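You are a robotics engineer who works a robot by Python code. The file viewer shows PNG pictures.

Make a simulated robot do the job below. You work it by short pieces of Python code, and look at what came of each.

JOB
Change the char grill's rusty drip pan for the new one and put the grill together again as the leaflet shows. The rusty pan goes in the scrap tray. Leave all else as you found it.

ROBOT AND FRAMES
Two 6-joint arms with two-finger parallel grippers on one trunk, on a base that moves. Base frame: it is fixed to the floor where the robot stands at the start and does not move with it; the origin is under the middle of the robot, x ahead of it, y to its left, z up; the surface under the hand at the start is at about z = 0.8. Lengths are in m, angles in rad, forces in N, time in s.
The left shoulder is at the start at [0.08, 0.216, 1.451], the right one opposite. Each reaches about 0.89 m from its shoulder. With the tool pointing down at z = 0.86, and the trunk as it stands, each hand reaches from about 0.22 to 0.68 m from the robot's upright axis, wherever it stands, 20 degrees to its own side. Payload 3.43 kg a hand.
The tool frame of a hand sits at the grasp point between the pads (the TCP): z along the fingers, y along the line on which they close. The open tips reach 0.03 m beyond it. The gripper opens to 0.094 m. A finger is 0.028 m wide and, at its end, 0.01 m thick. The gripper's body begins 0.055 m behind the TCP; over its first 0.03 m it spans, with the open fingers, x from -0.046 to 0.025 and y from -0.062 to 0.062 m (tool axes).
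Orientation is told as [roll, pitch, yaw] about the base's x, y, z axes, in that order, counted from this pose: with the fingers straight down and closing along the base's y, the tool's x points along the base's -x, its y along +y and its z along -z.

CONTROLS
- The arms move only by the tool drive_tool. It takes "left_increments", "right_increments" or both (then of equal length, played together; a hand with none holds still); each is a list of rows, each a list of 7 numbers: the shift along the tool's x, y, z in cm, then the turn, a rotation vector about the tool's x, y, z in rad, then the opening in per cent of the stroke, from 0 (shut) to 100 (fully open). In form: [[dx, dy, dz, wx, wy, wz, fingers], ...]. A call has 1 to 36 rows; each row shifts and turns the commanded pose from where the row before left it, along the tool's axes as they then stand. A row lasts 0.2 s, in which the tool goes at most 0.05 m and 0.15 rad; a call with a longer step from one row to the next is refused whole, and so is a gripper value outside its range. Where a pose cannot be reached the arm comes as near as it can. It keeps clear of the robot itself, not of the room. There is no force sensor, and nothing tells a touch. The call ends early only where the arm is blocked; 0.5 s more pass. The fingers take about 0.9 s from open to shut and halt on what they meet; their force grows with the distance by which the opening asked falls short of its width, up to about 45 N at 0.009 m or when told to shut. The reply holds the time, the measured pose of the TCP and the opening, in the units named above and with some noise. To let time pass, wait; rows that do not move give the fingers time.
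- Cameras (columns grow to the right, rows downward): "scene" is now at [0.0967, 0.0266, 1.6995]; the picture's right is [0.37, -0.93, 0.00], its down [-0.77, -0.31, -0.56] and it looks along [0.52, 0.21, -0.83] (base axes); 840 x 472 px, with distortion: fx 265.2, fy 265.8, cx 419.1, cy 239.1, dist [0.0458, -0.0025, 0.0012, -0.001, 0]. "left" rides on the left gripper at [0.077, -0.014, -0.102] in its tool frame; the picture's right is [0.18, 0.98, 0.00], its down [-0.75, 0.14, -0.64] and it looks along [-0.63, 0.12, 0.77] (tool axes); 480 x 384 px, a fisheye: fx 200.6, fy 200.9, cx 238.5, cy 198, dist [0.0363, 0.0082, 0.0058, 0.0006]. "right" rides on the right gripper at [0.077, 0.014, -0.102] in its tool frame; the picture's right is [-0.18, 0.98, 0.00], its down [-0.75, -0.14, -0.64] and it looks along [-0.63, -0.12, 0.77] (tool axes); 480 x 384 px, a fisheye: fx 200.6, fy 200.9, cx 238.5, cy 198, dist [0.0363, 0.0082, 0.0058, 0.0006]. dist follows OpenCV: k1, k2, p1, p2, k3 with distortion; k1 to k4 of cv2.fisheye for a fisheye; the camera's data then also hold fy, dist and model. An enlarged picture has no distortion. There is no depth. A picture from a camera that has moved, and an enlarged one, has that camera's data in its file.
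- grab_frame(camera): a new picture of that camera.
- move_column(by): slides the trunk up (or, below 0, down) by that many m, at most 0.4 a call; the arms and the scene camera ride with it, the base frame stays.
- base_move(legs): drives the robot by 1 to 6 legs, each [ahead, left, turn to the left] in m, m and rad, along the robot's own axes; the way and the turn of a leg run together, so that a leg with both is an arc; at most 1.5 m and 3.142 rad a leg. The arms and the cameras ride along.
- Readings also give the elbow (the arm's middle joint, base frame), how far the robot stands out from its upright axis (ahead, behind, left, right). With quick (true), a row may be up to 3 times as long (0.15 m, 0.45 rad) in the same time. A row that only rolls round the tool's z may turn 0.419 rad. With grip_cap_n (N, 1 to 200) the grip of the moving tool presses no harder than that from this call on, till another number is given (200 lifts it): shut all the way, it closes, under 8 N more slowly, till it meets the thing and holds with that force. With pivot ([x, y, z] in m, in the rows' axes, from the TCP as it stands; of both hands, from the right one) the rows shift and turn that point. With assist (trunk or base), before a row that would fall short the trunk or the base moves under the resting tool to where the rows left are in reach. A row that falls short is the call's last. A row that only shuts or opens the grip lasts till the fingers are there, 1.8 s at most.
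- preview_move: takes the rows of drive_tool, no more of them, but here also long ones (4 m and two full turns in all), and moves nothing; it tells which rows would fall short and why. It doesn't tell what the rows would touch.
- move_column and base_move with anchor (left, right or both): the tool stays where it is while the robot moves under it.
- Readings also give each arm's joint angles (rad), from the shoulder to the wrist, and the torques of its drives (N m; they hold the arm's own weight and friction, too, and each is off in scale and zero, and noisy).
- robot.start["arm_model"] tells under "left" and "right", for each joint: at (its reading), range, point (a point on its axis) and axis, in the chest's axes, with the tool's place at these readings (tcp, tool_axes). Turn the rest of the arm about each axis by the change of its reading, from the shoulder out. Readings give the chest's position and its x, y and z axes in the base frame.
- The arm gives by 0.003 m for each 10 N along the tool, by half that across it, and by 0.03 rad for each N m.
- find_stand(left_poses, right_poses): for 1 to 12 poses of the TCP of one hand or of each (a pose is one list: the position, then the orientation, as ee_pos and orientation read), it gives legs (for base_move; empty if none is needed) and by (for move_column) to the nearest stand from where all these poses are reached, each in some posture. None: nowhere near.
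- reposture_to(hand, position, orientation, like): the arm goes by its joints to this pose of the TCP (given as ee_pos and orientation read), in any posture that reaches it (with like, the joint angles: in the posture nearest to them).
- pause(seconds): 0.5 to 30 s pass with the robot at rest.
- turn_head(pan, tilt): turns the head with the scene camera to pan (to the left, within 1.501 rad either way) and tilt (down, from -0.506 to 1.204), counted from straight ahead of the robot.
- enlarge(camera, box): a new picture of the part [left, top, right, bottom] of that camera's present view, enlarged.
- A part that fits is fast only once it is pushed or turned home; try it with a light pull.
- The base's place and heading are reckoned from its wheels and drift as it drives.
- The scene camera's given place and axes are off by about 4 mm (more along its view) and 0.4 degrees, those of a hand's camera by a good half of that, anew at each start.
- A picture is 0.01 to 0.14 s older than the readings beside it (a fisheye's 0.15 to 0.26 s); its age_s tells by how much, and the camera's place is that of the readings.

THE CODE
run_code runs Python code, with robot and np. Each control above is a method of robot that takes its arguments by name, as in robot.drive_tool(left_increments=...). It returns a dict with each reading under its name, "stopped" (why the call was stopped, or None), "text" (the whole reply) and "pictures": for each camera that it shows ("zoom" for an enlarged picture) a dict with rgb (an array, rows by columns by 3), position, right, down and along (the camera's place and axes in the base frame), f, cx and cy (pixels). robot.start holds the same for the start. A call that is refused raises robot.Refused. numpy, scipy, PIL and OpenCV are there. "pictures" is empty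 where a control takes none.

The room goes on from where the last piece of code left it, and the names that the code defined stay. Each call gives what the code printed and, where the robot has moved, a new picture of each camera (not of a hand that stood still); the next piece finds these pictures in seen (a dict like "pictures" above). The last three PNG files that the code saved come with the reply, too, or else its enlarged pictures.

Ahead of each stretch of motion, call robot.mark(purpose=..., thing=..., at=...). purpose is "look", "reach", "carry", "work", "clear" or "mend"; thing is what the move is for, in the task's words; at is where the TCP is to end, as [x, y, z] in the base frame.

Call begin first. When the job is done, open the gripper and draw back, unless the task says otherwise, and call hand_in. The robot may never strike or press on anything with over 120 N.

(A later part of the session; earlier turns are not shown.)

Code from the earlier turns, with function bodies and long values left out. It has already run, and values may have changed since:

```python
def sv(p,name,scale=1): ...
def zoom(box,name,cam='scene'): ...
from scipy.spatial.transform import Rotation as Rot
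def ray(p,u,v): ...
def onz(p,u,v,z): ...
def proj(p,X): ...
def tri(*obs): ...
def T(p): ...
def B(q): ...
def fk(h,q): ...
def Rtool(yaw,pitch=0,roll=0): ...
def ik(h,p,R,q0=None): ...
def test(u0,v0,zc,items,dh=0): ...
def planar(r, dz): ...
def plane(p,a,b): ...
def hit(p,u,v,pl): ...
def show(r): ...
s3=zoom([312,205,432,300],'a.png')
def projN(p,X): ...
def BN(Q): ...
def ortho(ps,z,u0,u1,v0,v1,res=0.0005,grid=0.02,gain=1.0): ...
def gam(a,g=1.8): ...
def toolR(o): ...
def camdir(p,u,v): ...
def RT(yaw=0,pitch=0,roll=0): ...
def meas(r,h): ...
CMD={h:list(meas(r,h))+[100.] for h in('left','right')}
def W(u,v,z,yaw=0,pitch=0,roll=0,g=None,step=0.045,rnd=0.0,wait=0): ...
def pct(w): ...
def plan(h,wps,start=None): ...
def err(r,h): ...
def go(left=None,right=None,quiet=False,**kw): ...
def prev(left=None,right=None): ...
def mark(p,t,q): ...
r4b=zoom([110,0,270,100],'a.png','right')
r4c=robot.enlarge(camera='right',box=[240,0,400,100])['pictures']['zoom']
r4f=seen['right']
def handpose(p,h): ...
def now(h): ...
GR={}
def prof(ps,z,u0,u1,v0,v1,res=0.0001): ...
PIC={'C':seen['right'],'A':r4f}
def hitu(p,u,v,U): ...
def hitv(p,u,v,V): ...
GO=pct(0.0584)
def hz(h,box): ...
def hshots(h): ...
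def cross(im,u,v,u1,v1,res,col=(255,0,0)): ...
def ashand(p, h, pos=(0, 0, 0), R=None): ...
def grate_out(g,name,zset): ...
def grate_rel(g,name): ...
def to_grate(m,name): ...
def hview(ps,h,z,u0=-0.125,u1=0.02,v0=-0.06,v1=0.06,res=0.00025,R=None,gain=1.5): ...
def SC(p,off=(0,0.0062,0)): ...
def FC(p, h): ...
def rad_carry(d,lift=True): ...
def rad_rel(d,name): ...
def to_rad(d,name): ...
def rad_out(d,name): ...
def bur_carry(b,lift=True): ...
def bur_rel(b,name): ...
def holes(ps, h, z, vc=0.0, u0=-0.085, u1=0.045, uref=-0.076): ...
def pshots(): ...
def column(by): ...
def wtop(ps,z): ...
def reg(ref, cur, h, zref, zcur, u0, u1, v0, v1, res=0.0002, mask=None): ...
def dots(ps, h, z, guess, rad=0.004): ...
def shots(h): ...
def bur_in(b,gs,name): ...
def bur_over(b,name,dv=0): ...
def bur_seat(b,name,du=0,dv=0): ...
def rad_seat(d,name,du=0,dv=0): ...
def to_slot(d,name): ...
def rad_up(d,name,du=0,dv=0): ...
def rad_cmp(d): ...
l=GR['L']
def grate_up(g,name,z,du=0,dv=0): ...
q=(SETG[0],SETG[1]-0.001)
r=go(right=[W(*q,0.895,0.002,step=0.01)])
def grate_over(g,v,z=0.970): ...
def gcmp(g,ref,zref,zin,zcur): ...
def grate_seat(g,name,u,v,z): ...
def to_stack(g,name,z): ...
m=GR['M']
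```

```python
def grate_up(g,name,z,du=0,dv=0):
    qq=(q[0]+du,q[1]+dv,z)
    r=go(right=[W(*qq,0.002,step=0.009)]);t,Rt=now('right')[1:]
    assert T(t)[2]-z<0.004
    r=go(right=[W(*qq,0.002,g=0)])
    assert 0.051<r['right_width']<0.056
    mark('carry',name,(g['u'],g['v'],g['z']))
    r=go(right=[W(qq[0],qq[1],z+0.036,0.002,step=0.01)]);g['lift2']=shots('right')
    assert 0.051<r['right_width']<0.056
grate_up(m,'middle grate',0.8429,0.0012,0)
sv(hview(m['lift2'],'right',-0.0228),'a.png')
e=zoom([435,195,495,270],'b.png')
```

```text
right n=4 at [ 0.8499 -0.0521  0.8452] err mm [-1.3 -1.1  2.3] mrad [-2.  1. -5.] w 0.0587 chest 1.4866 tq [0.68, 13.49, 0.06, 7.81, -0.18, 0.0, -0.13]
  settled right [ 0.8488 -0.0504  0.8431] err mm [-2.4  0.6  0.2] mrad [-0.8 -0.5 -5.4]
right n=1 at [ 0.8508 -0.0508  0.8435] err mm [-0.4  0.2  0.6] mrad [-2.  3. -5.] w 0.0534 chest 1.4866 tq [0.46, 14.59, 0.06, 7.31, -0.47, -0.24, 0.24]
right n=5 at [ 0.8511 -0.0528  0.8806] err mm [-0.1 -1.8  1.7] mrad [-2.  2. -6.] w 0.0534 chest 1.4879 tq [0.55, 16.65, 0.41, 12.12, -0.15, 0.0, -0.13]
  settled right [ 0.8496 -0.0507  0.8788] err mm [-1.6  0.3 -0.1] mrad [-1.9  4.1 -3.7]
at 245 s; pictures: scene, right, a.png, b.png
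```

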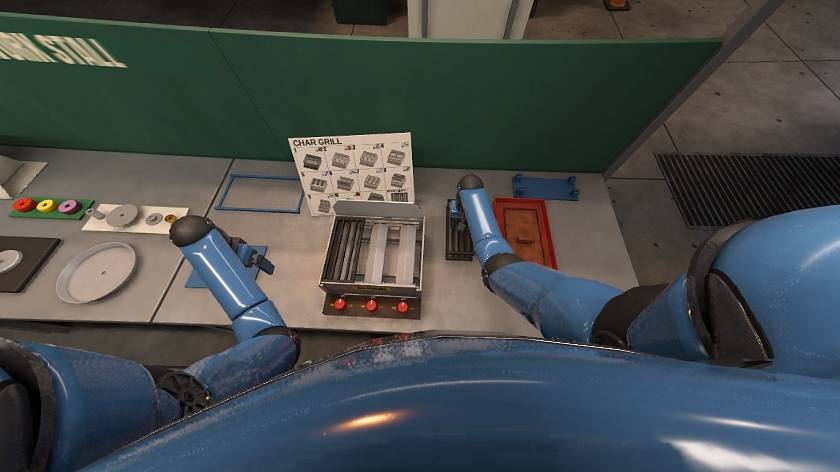

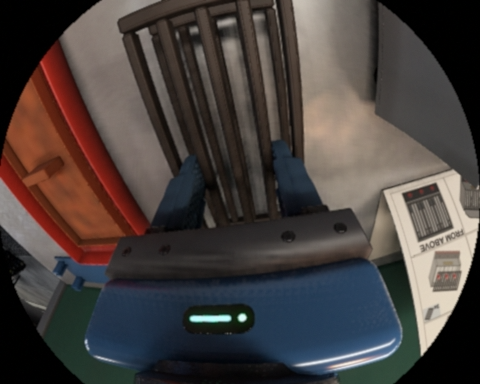

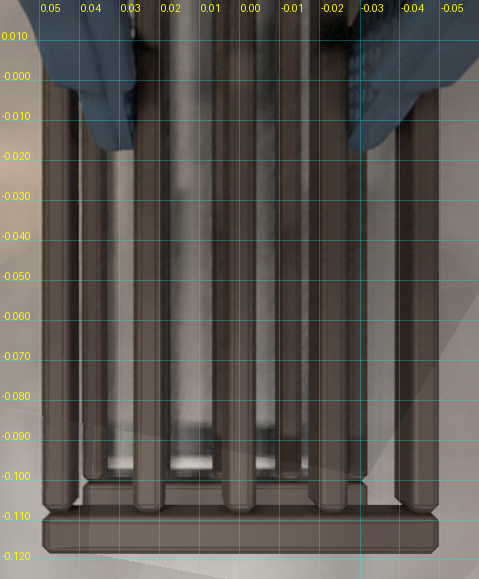

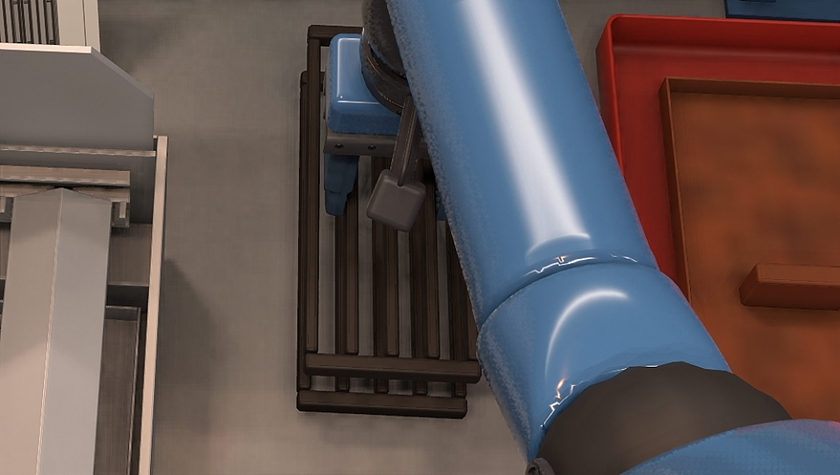

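```python
grate_over(m,0.2412,0.9675)
gcmp(m,PIC['hovMz'],-0.0425,-0.0212,-0.0425)
print(T(m['over'][-1]['position']))
```

```text
right 18 every row is in reach
right n=18 at [0.7023 0.2415 0.9698] err mm [1.3 0.3 2.3] mrad [-2.  1. -6.] w 0.0534 chest 1.4865 tq [0.6, 17.06, 0.36, 12.65, -0.11, -0.08, -0.19]
  settled right [0.7014 0.2413 0.9689] err mm [0.4 0.1 1.4] mrad [-0.8  1.1 -4.3]
[0.6261 0.2558 1.0717]
at 249 s; pictures: scene, right, a.png
```

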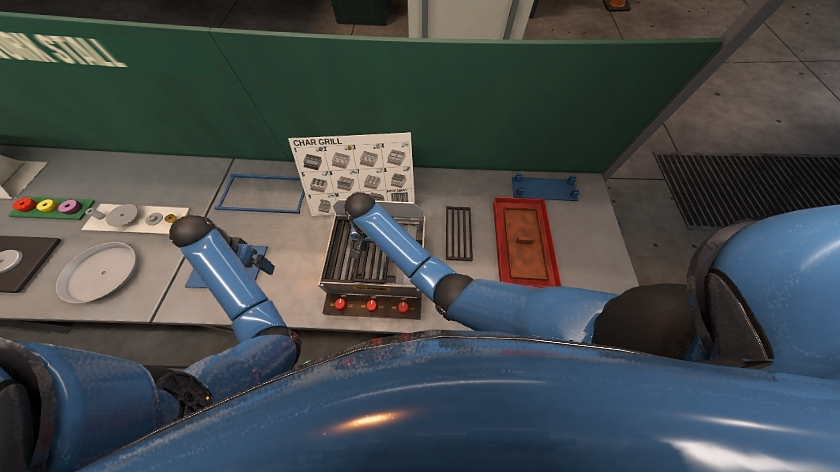

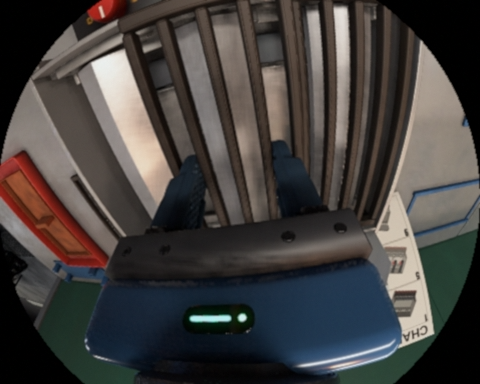

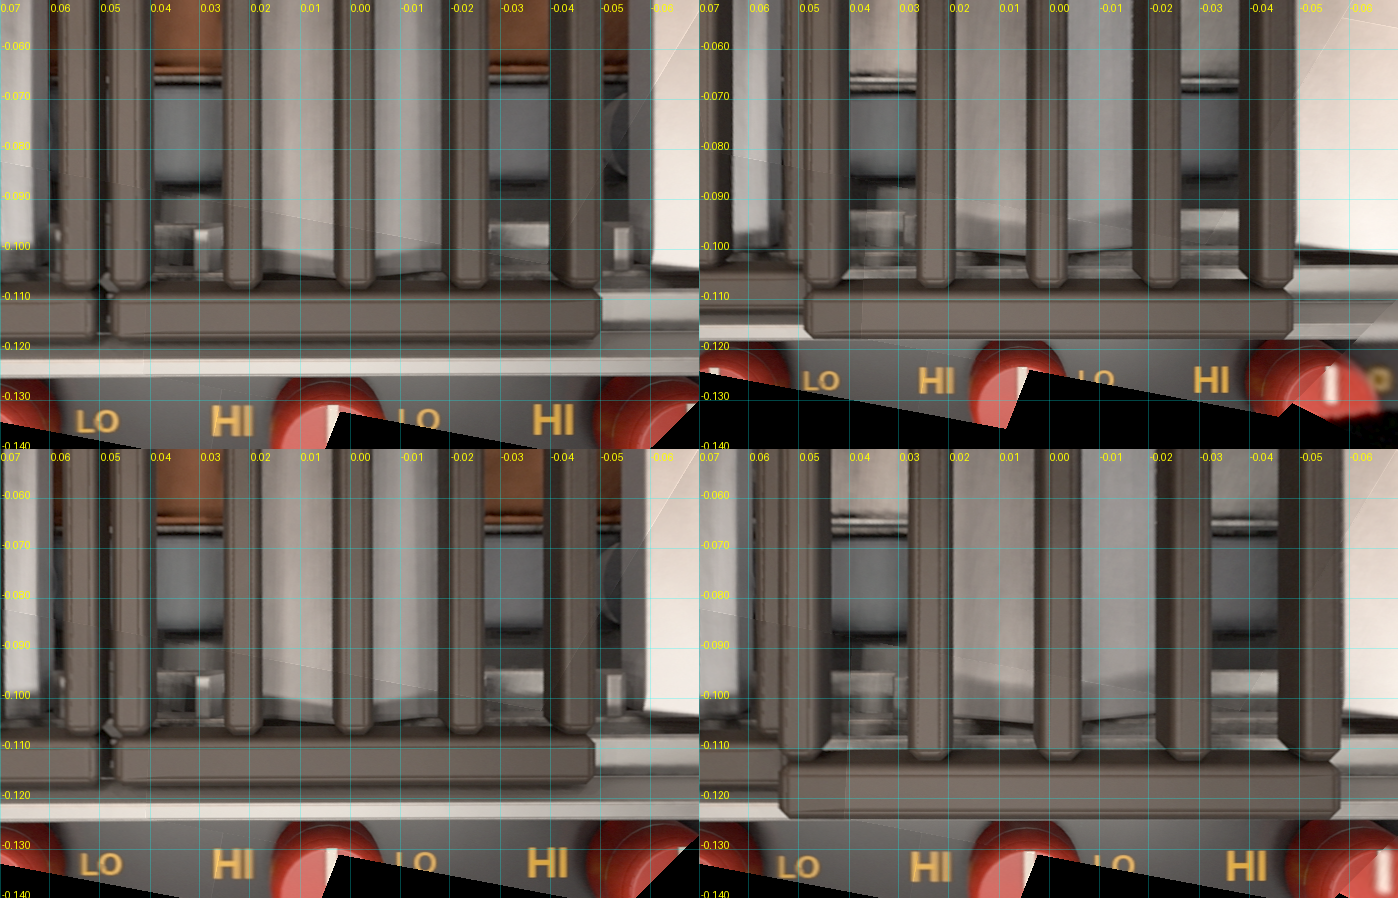

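```python
grate_seat(m,'middle grate',0.701,0.2406,0.9468)
g=GR['R'];to_stack(g,'right grate',0.8325)
sv(np.hstack([hview(m['rel2'],'right',-0.0212,-0.135),hview(g['hov2'],'right',-0.0215-0.018,-0.135)]),'a.png')
e=zoom([315,208,428,298],'b.png')
```

```text
right n=5 at [0.7041 0.2414 0.9496] err mm [3.1 0.8 2.8] mrad [-2.  1. -6.] w 0.0534 chest 1.4866 tq [0.45, 16.2, 0.14, 12.88, 0.01, -0.19, -0.15]
  settled right [0.7004 0.2417 0.95  ] err mm [-0.6  1.1  3.2] mrad [-1.7  1.4 -6.1]
right n=1 at [0.7039 0.2414 0.9498] err mm [2.9 0.8 3. ] mrad [-2.  1. -6.] w 0.0586 chest 1.4881 tq [0.67, 13.41, 0.37, 8.98, -0.16, 0.0, -0.21]
  settled right [0.7    0.2416 0.9502] err mm [-1.   1.   3.4] mrad [-1.7  1.4 -5.6]
right n=17 at [ 0.8501 -0.0523  0.8523] err mm [ 0.1 -1.3  1.8] mrad [-2.  1. -6.] w 0.0586 chest 1.4881 tq [0.63, 12.72, 0.28, 8.55, -0.08, -0.19, -0.1]
  settled right [ 0.8479 -0.0507  0.8528] err mm [-2.1  0.3  2.3] mrad [-1.8  2.3 -4.8]
at 255 s; pictures: scene, right, a.png, b.png
```

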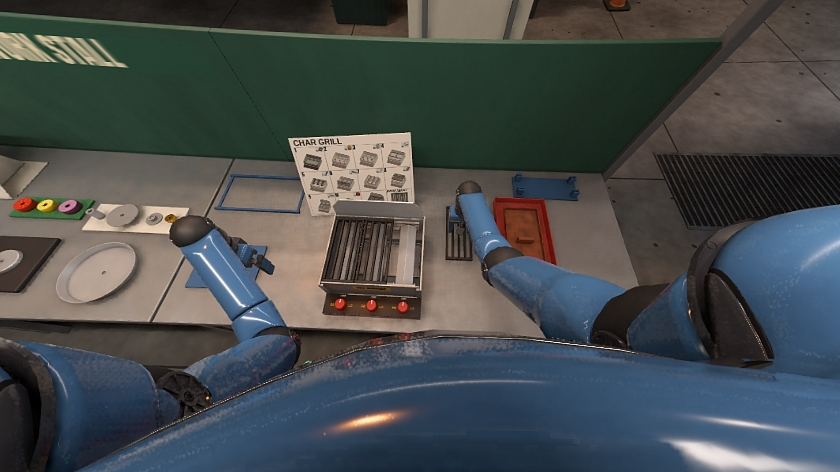

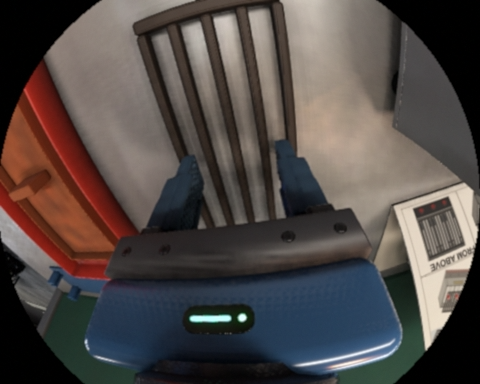

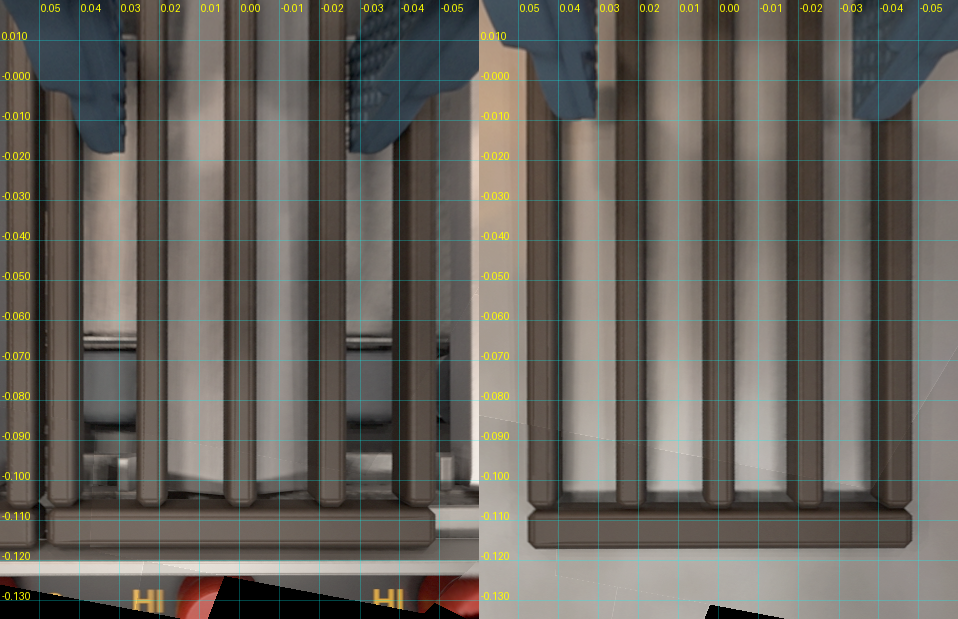

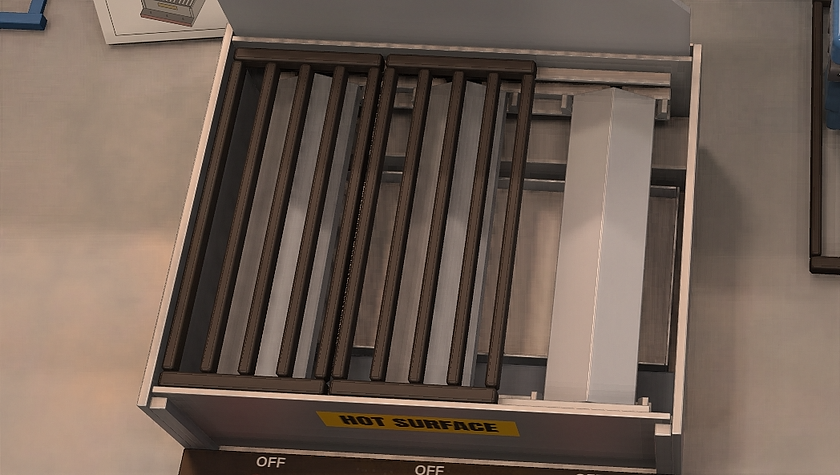

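```python
grate_up(g,'right grate',0.8313,0.0003,0)
grate_over(g,0.1395,0.9675)
gcmp(g,[r4,r4b,r4c,r4f],-0.047,-0.0212,-0.0425)
sv(hview(g['over'],'right',-0.0405,-0.135,0.06,-0.07,0.07,0.0002),'b.png')
```

```text
right n=4 at [ 0.8499 -0.0528  0.8328] err mm [-0.4 -1.8  1.5] mrad [-2.  2. -6.] w 0.0586 chest 1.4881 tq [0.18, 13.43, 0.44, 8.08, -0.19, -0.07, -0.11]
  settled right [ 0.8489 -0.0515  0.8318] err mm [-1.4 -0.5  0.5] mrad [-2.6  3.4 -3.3]
right n=1 at [ 0.8495 -0.0529  0.8331] err mm [-0.8 -1.9  1.8] mrad [-2.  2. -6.] w 0.0538 chest 1.4881 tq [0.19, 13.12, 0.39, 8.45, -0.21, 0.09, -0.02]
right n=5 at [ 0.8504 -0.0522  0.8676] err mm [ 0.1 -1.2  0.3] mrad [-2.  2. -6.] w 0.0538 chest 1.4882 tq [-0.03, 16.06, 0.1, 12.16, -0.11, -0.18, -0.08]
  settled right [ 0.8498 -0.0514  0.8661] err mm [-0.5 -0.4 -1.2] mrad [-1.5  5.4 -5.3]
right 15 every row is in reach
right n=15 at [0.7016 0.1382 0.9696] err mm [ 0.6 -1.3  2.1] mrad [ 3.  5. -8.] w 0.0 chest 1.4861 tq [0.69, 10.09, 0.43, 9.72, -0.03, -0.02, -0.2]
  settled right [0.7012 0.1395 0.9689] err mm [0.2 0.  1.4] mrad [ 2.9  6.5 -6. ]
Traceback (most recent call last):
  File "code81", line 2, in <module>
    grate_over(g,0.1395,0.9675)
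    ~~~~~~~~~~^^^^^^^^^^^^^^^^^
  File "code76", line 4, in grate_over
    assert 0.051<r['right_width']<0.056
           ^^^^^^^^^^^^^^^^^^^^^^^^^^^^
AssertionError
at 262 s; pictures: scene, right, 873_zoom.png, 874_zoom.png, 875_zoom.png
```

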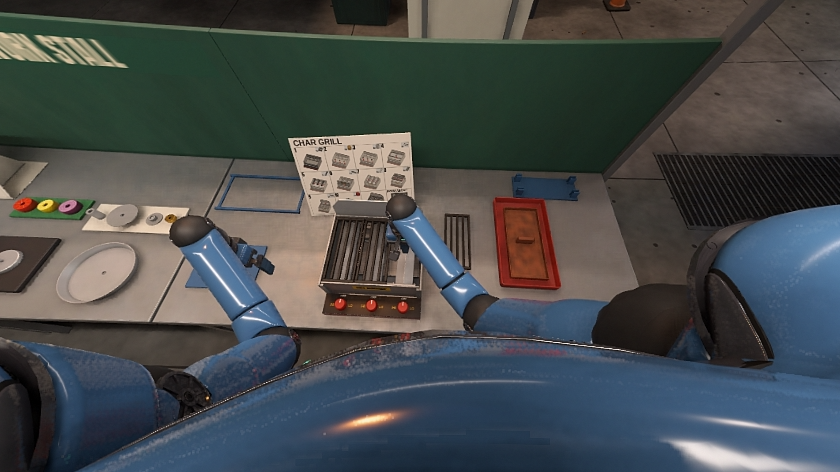

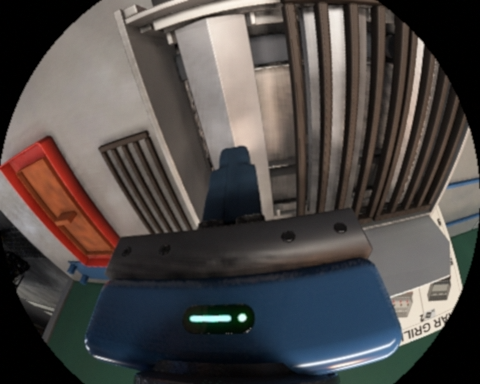

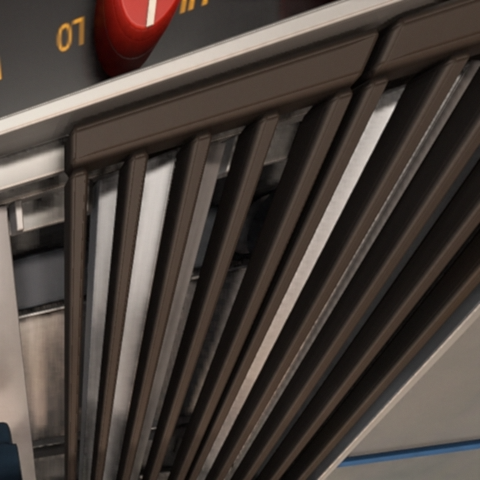

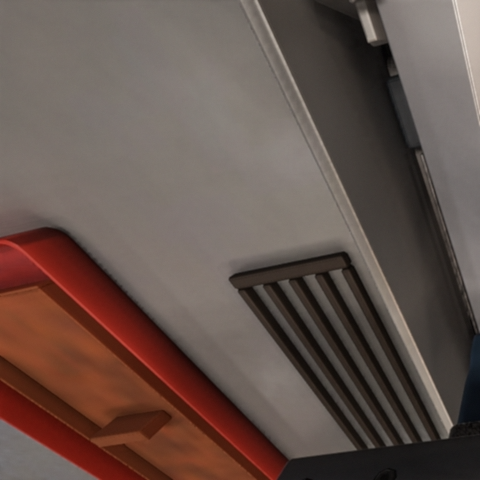

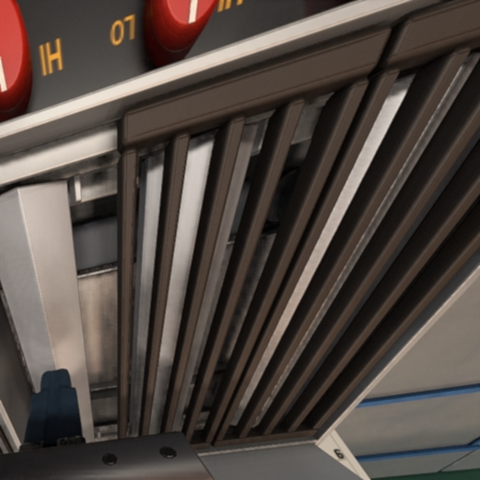

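```python
sv(hview(g['lift2'],'right',-0.0212),'a.png')
e=zoom([430,200,495,280],'b.png')
ortho([SC(e)],0.810,0.66,0.96,-0.13,0.04,0.0003,grid=0.01,gain=1.4).save('c.png')
```

```text
at 262 s; pictures: a.png, b.png, c.png
```

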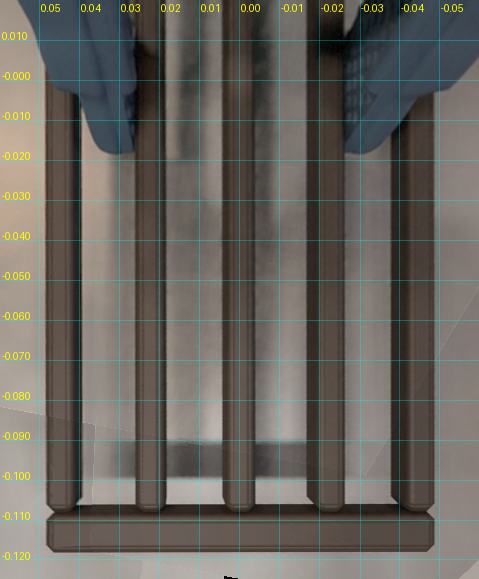

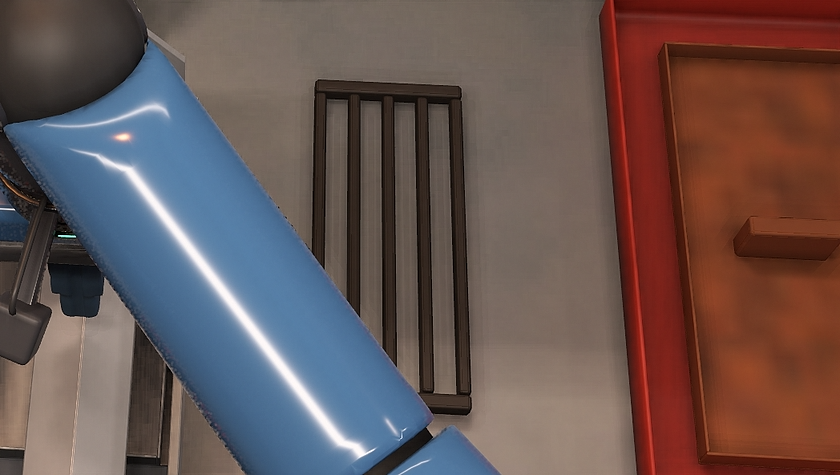

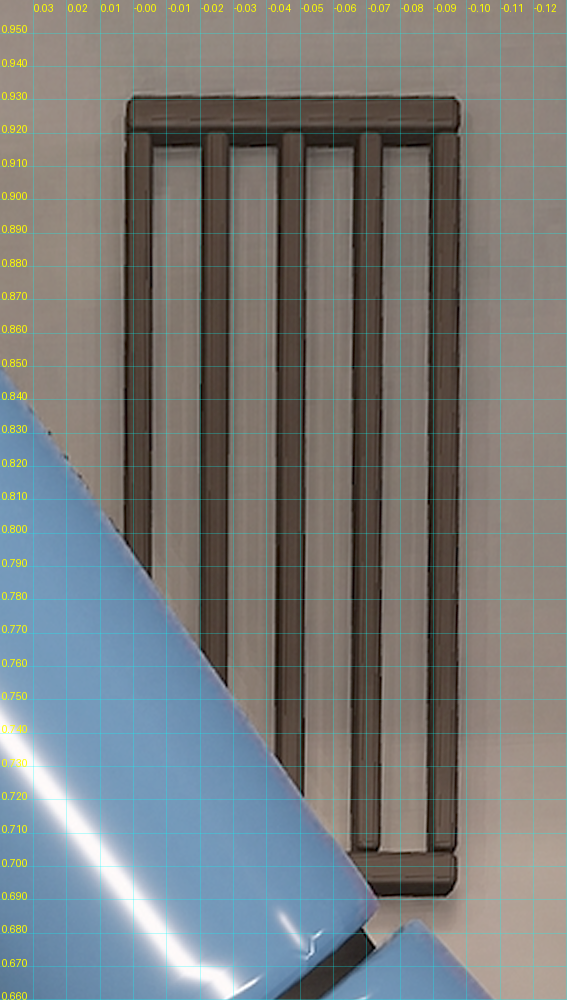

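```python
q=(0.813,-0.047)
mark('mend','right grate',(*q,0.830))
wp=[W(0.705,0.11,0.988,0.002,g=GO*0.4,rnd=0.015),W(0.72,-0.03,0.988,0.002,g=GO,rnd=0.05),W(*q,0.915,0.0,rnd=0.02),W(*q,0.8505,0.0,step=0.022,wait=1)]
r=go(right=wp);g['hov3']=shots('right')
sv(hview(g['hov3'],'right',-0.0417,-0.135,0.08,-0.07,0.07,0.0002),'a.png')
```

```text
right n=12 at [ 0.8121 -0.0474  0.8506] err mm [-0.9 -0.4  0.1] mrad [ 3.  3. -6.] w 0.058 chest 1.4872 tq [0.38, 11.53, 0.42, 8.05, -0.16, -0.05, -0.11]
  settled right [ 0.8116 -0.0474  0.8506] err mm [-1.4 -0.4  0.1] mrad [ 1.1  3.7 -3.9]
at 265 s; pictures: scene, right, a.png
```

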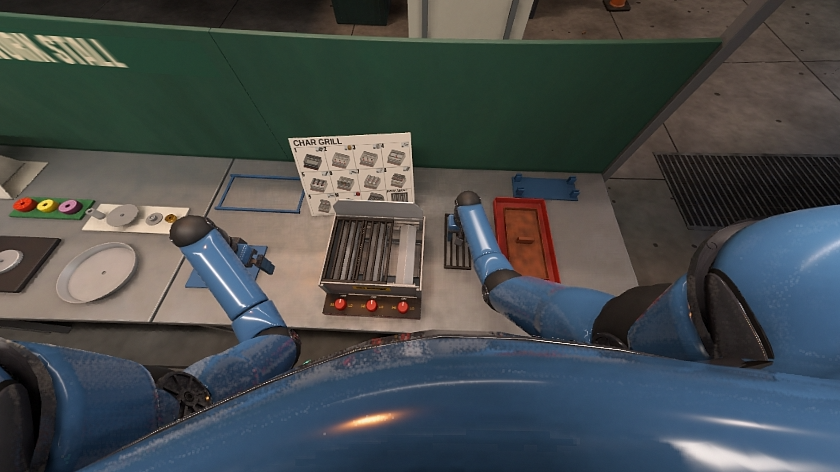

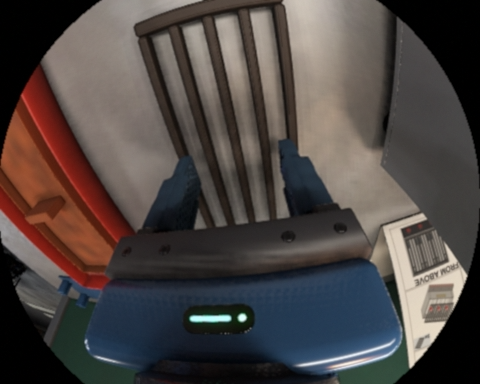

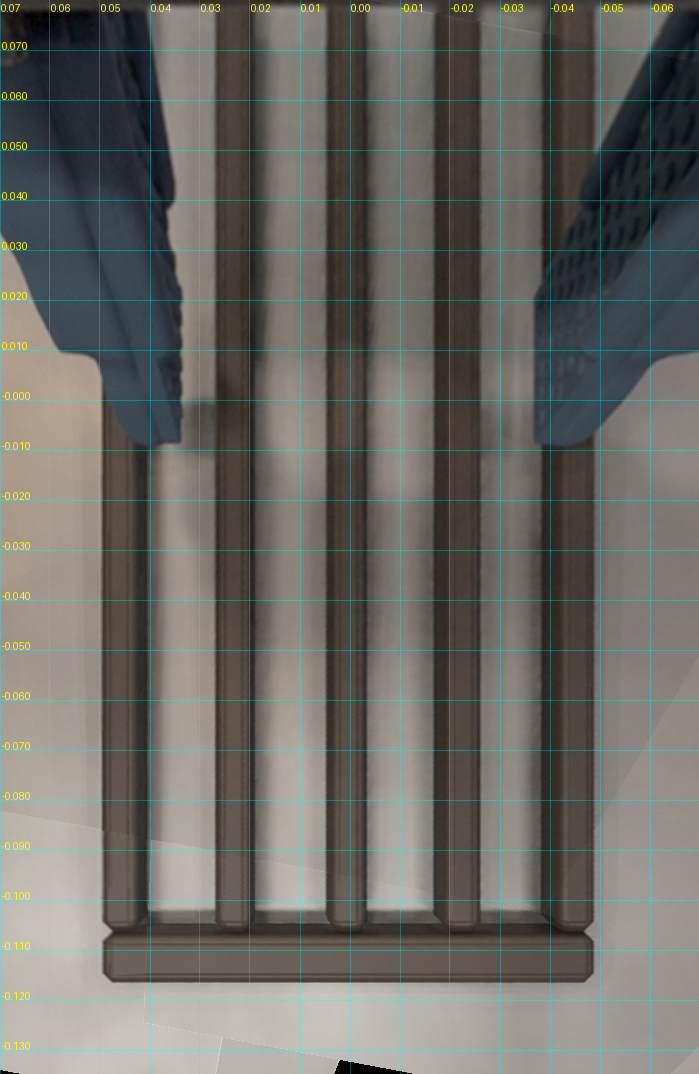

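```python
qq=(q[0]+0.0015,q[1]+0.0003,0.830)
r=go(right=[W(*qq,0.0,step=0.008)]);t,Rt=now('right')[1:]
assert T(t)[2]-qq[2]<0.004 and r['right_width']<0.0605
r=go(right=[W(*qq,0.0,g=0)])
assert 0.051<r['right_width']<0.056
mark('carry','right grate',(g['u'],g['v'],g['z']))
r=go(right=[W(qq[0],qq[1],0.866,0.0,step=0.009)]);g['lift3']=shots('right')
assert 0.051<r['right_width']<0.056
sv(hview(g['lift3'],'right',-0.0205),'c.png')
wp=[W(0.705,-0.03,0.985,0.002,rnd=0.035,step=0.018),W(g['u'],0.1395,0.985,0.002,rnd=0.01,step=0.028),W(g['u'],0.1395,0.9675,0.002,step=0.012,wait=1)]
prev(right=wp);r=go(right=wp);g['over']=shots('right')
assert 0.051<r['right_width']<0.056
gcmp(g,[r4,r4b,r4c,r4f],-0.047,-0.0205,-0.0425)
sv(hview(g['over'],'right',-0.0405,-0.135,0.06,-0.07,0.07,0.0002),'b.png')
```

```text
right n=4 at [ 0.8148 -0.0465  0.831 ] err mm [0.3 0.2 1. ] mrad [ 3.  5. -6.] w 0.058 chest 1.4872 tq [0.5, 11.84, 0.02, 8.86, -0.14, -0.14, -0.22]
  settled right [ 0.8128 -0.0462  0.8317] err mm [-1.7  0.5  1.7] mrad [ 1.1  4.5 -4. ]
right n=1 at [ 0.8148 -0.0463  0.8308] err mm [0.3 0.4 0.8] mrad [ 3.  5. -6.] w 0.0539 chest 1.4871 tq [0.6, 11.91, 0.06, 10.25, -0.22, 0.12, -0.08]
right n=6 at [ 0.8141 -0.0486  0.866 ] err mm [-0.4 -1.9  0. ] mrad [ 3.  5. -6.] w 0.0539 chest 1.487 tq [0.18, 14.88, 0.17, 12.42, -0.13, -0.09, -0.1]
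  settled right [ 0.8126 -0.0469  0.8656] err mm [-1.9 -0.2 -0.4] mrad [ 1.3  7.7 -1.6]
right 18 every row is in reach
right n=18 at [0.7026 0.1386 0.9682] err mm [ 1.6 -0.9  0.7] mrad [ 3.  5. -8.] w 0.0539 chest 1.487 tq [0.35, 13.29, -0.02, 13.56, -0.06, -0.18, -0.13]
  settled right [0.7014 0.1406 0.9691] err mm [0.4 1.1 1.6] mrad [ 1.   5.3 -5.7]
at 273 s; pictures: scene, right, c.png, a.png, b.png
```

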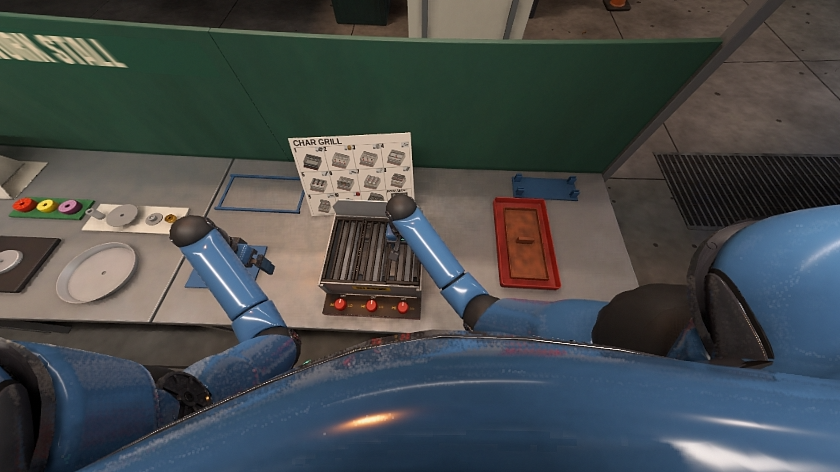

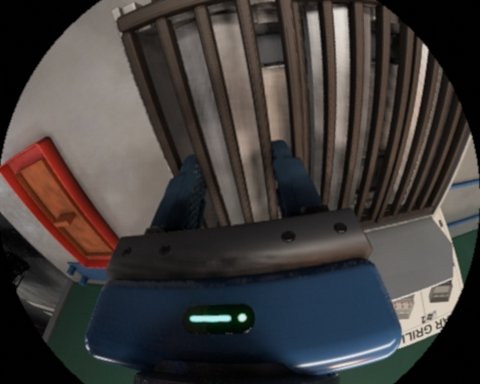

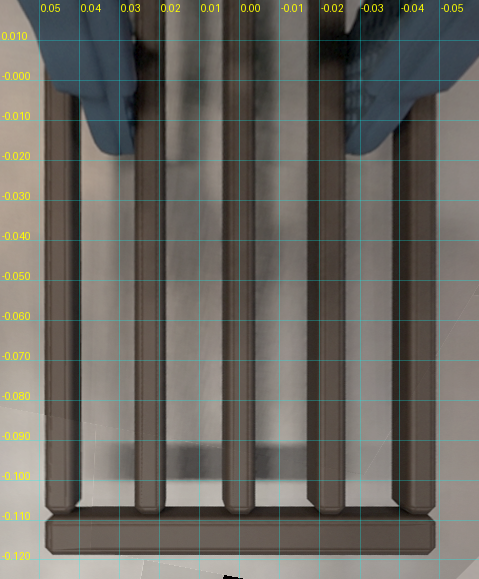

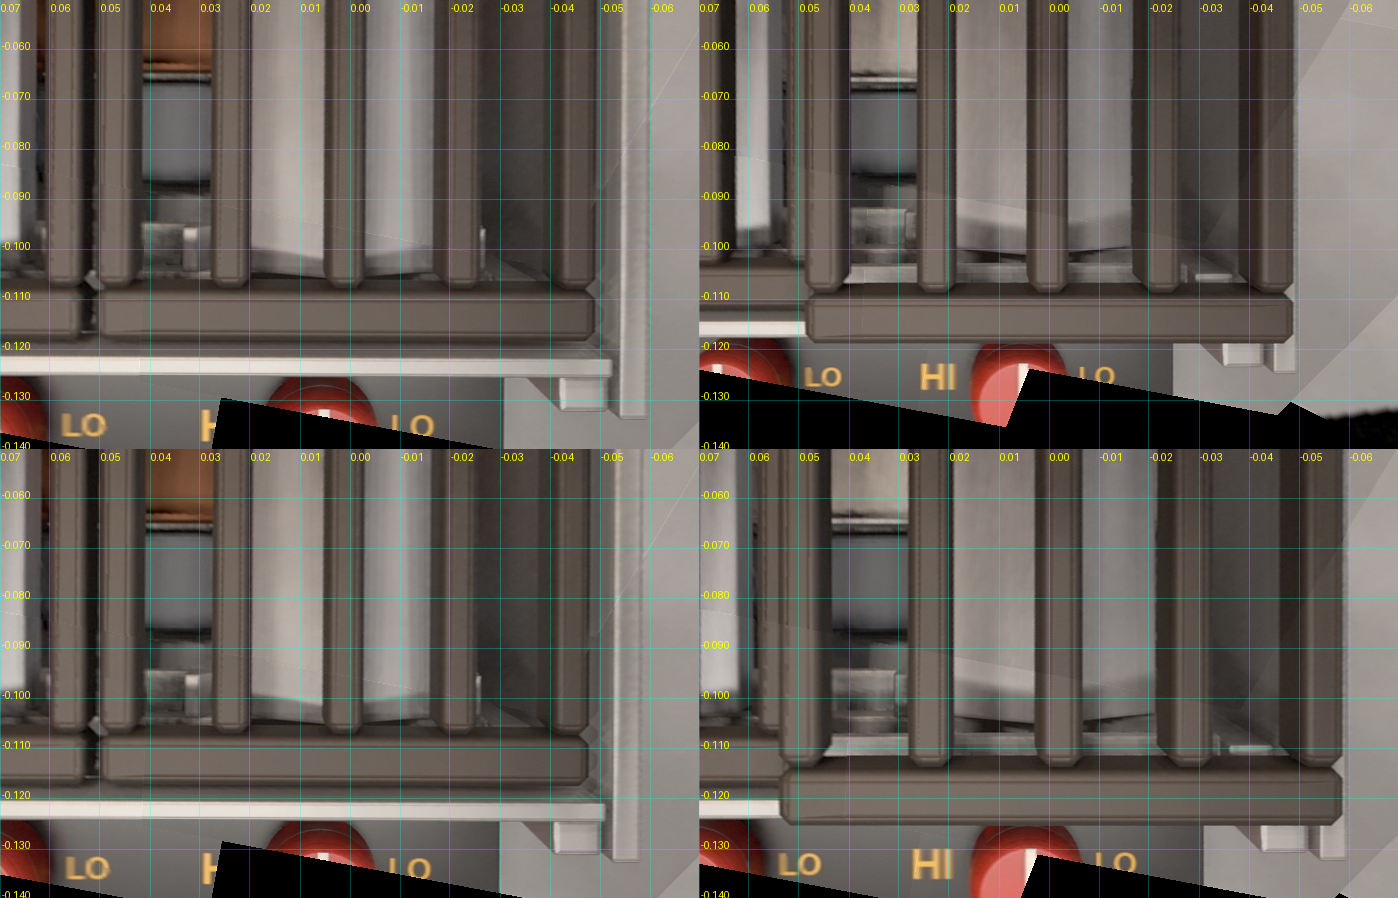

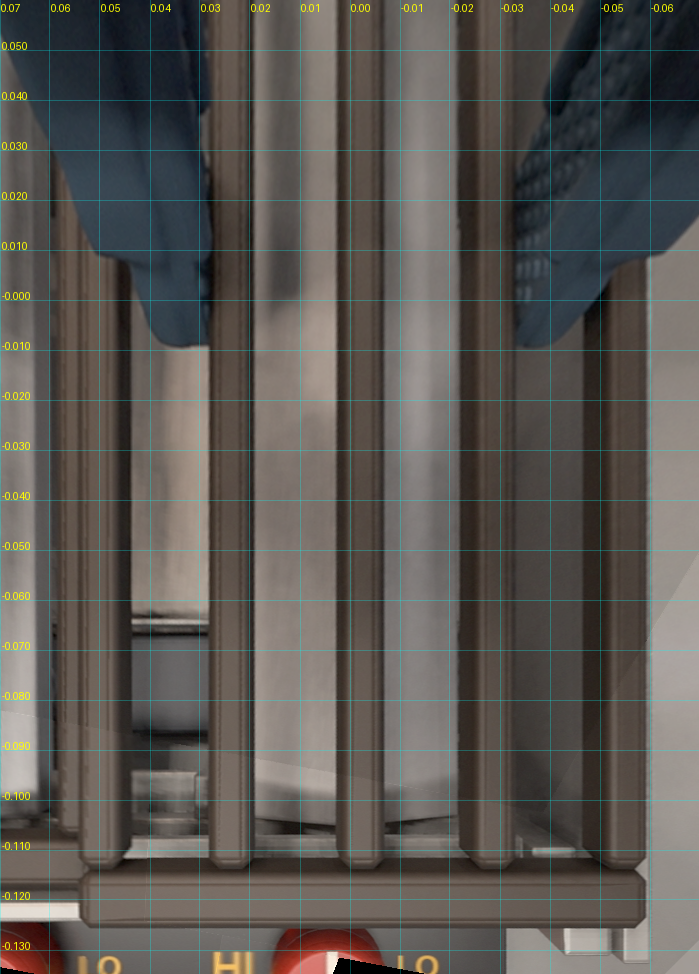

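```python
grate_seat(g,'right grate',0.702,0.1388,0.9458)
c0=T(CMD['right'][0]);PARKR=(0.62,-0.12,1.0)
mark('clear','right grate',PARKR)
r=go(right=[W(c0[0],c0[1],0.995,0.002,step=0.016,rnd=0.012),W(*PARKR,0.0,g=100,wait=1)])
s12=zoom([312,195,432,322],'b.png')
s12a=hz('scene',[325,210,425,255]);s12b=hz('scene',[318,255,424,298])
A=np.array(ortho([SC(s3)],0.926,0.56,0.85,0.07,0.41,0.0005,grid=0.02,gain=1.4));C=np.array(ortho([SC(s12a),SC(s12b),SC(s12)],0.926,0.56,0.85,0.07,0.41,0.0005,grid=0.02,gain=1.4))
sv(np.hstack([A,C]),'c.png')
e=zoom([480,165,625,300],'a.png')
```

```text
right n=5 at [0.7039 0.1382 0.9495] err mm [ 1.9 -0.6  3.7] mrad [ 2.  6. -4.] w 0.0539 chest 1.4872 tq [0.47, 12.95, -0.14, 11.16, -0.35, 0.08, 0.03]
  settled right [0.7021 0.1391 0.9473] err mm [0.1 0.3 1.5] mrad [ 1.6  5.7 -4.4]
right n=1 at [0.7027 0.1384 0.9475] err mm [ 0.7 -0.4  1.7] mrad [ 2.  6. -4.] w 0.0586 chest 1.4875 tq [0.58, 10.53, 0.21, 9.25, -0.17, -0.05, -0.2]
  settled right [0.7018 0.1393 0.9467] err mm [-0.2  0.5  0.9] mrad [ 1.   4.2 -4.6]
right n=11 at [ 0.6197 -0.1197  1.003 ] err mm [-0.3  0.3  3. ] mrad [-2.  5. -2.] w 0.094 chest 1.4875 tq [-0.18, 4.0, 0.19, 8.78, -0.2, -0.21, -0.11]
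at 278 s; pictures: scene, right, b.png, c.png, a.png
```

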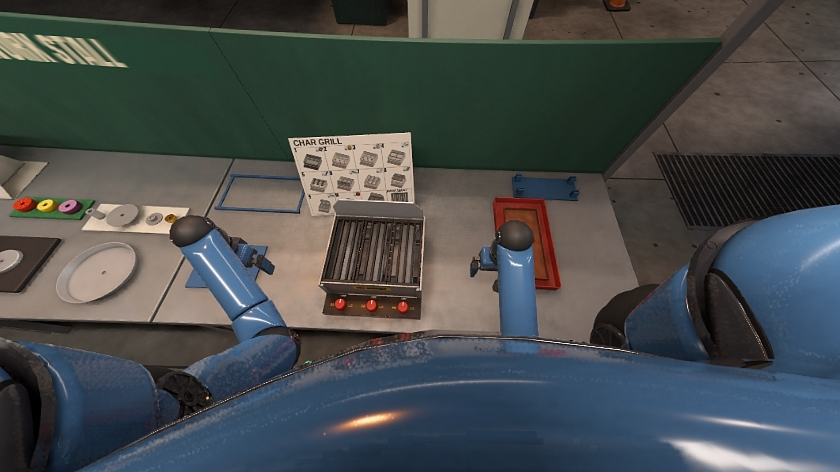

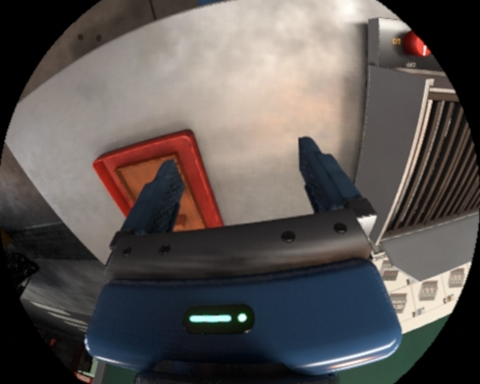

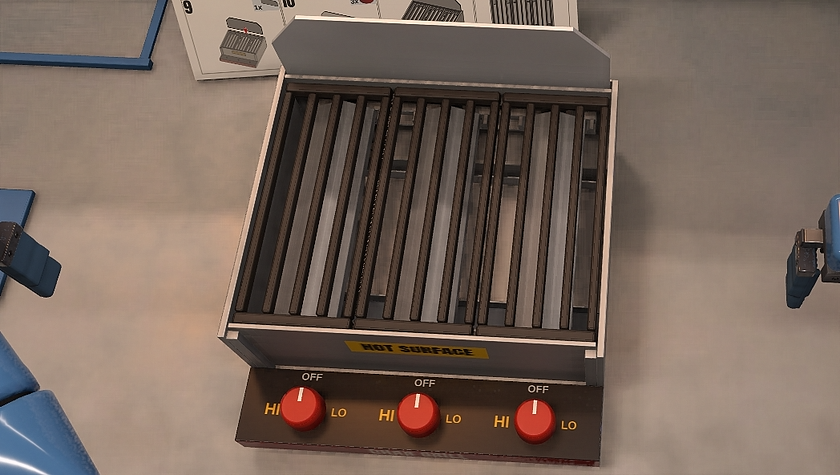

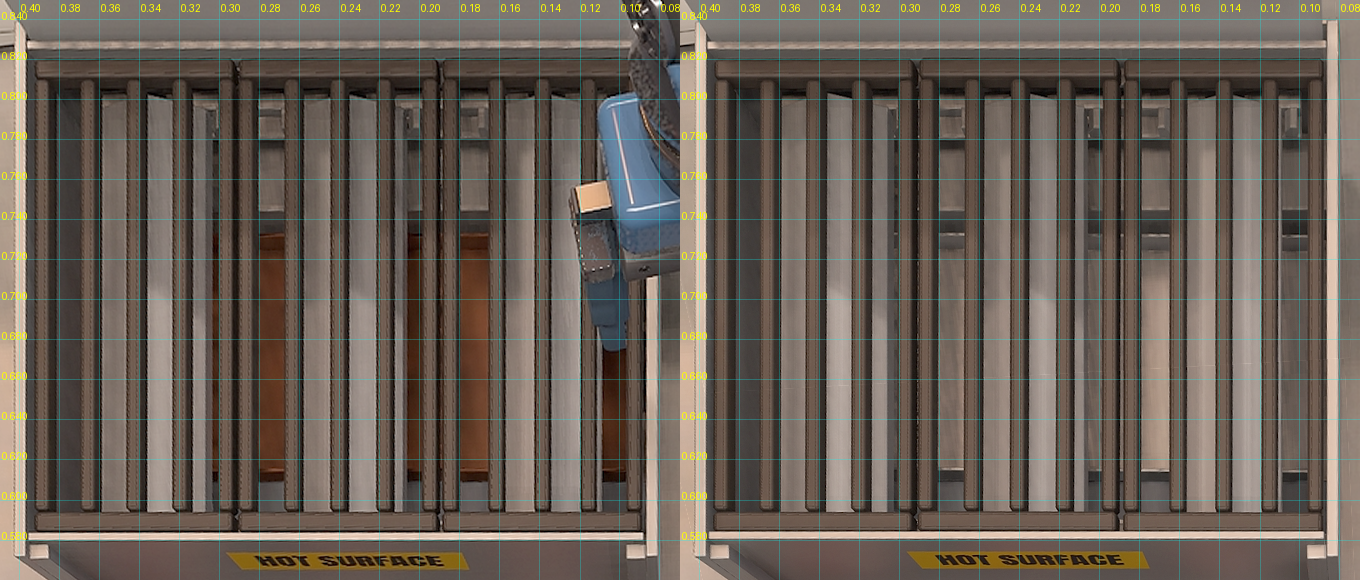

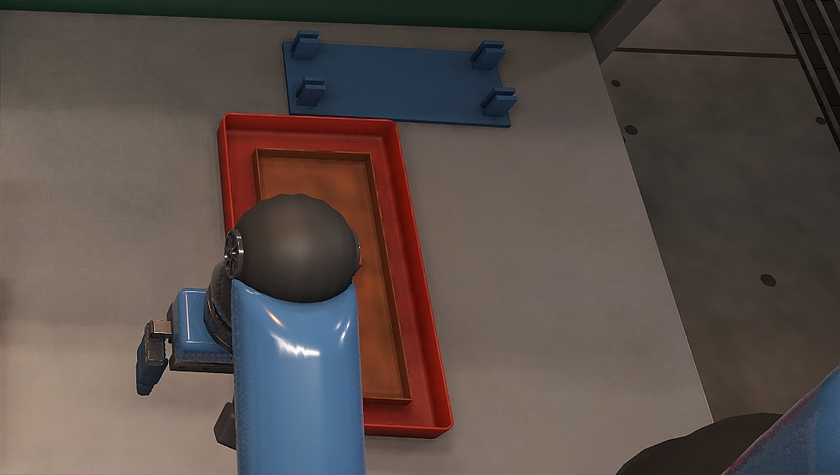

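Request:
hand_in()

```text
Handed in.
```

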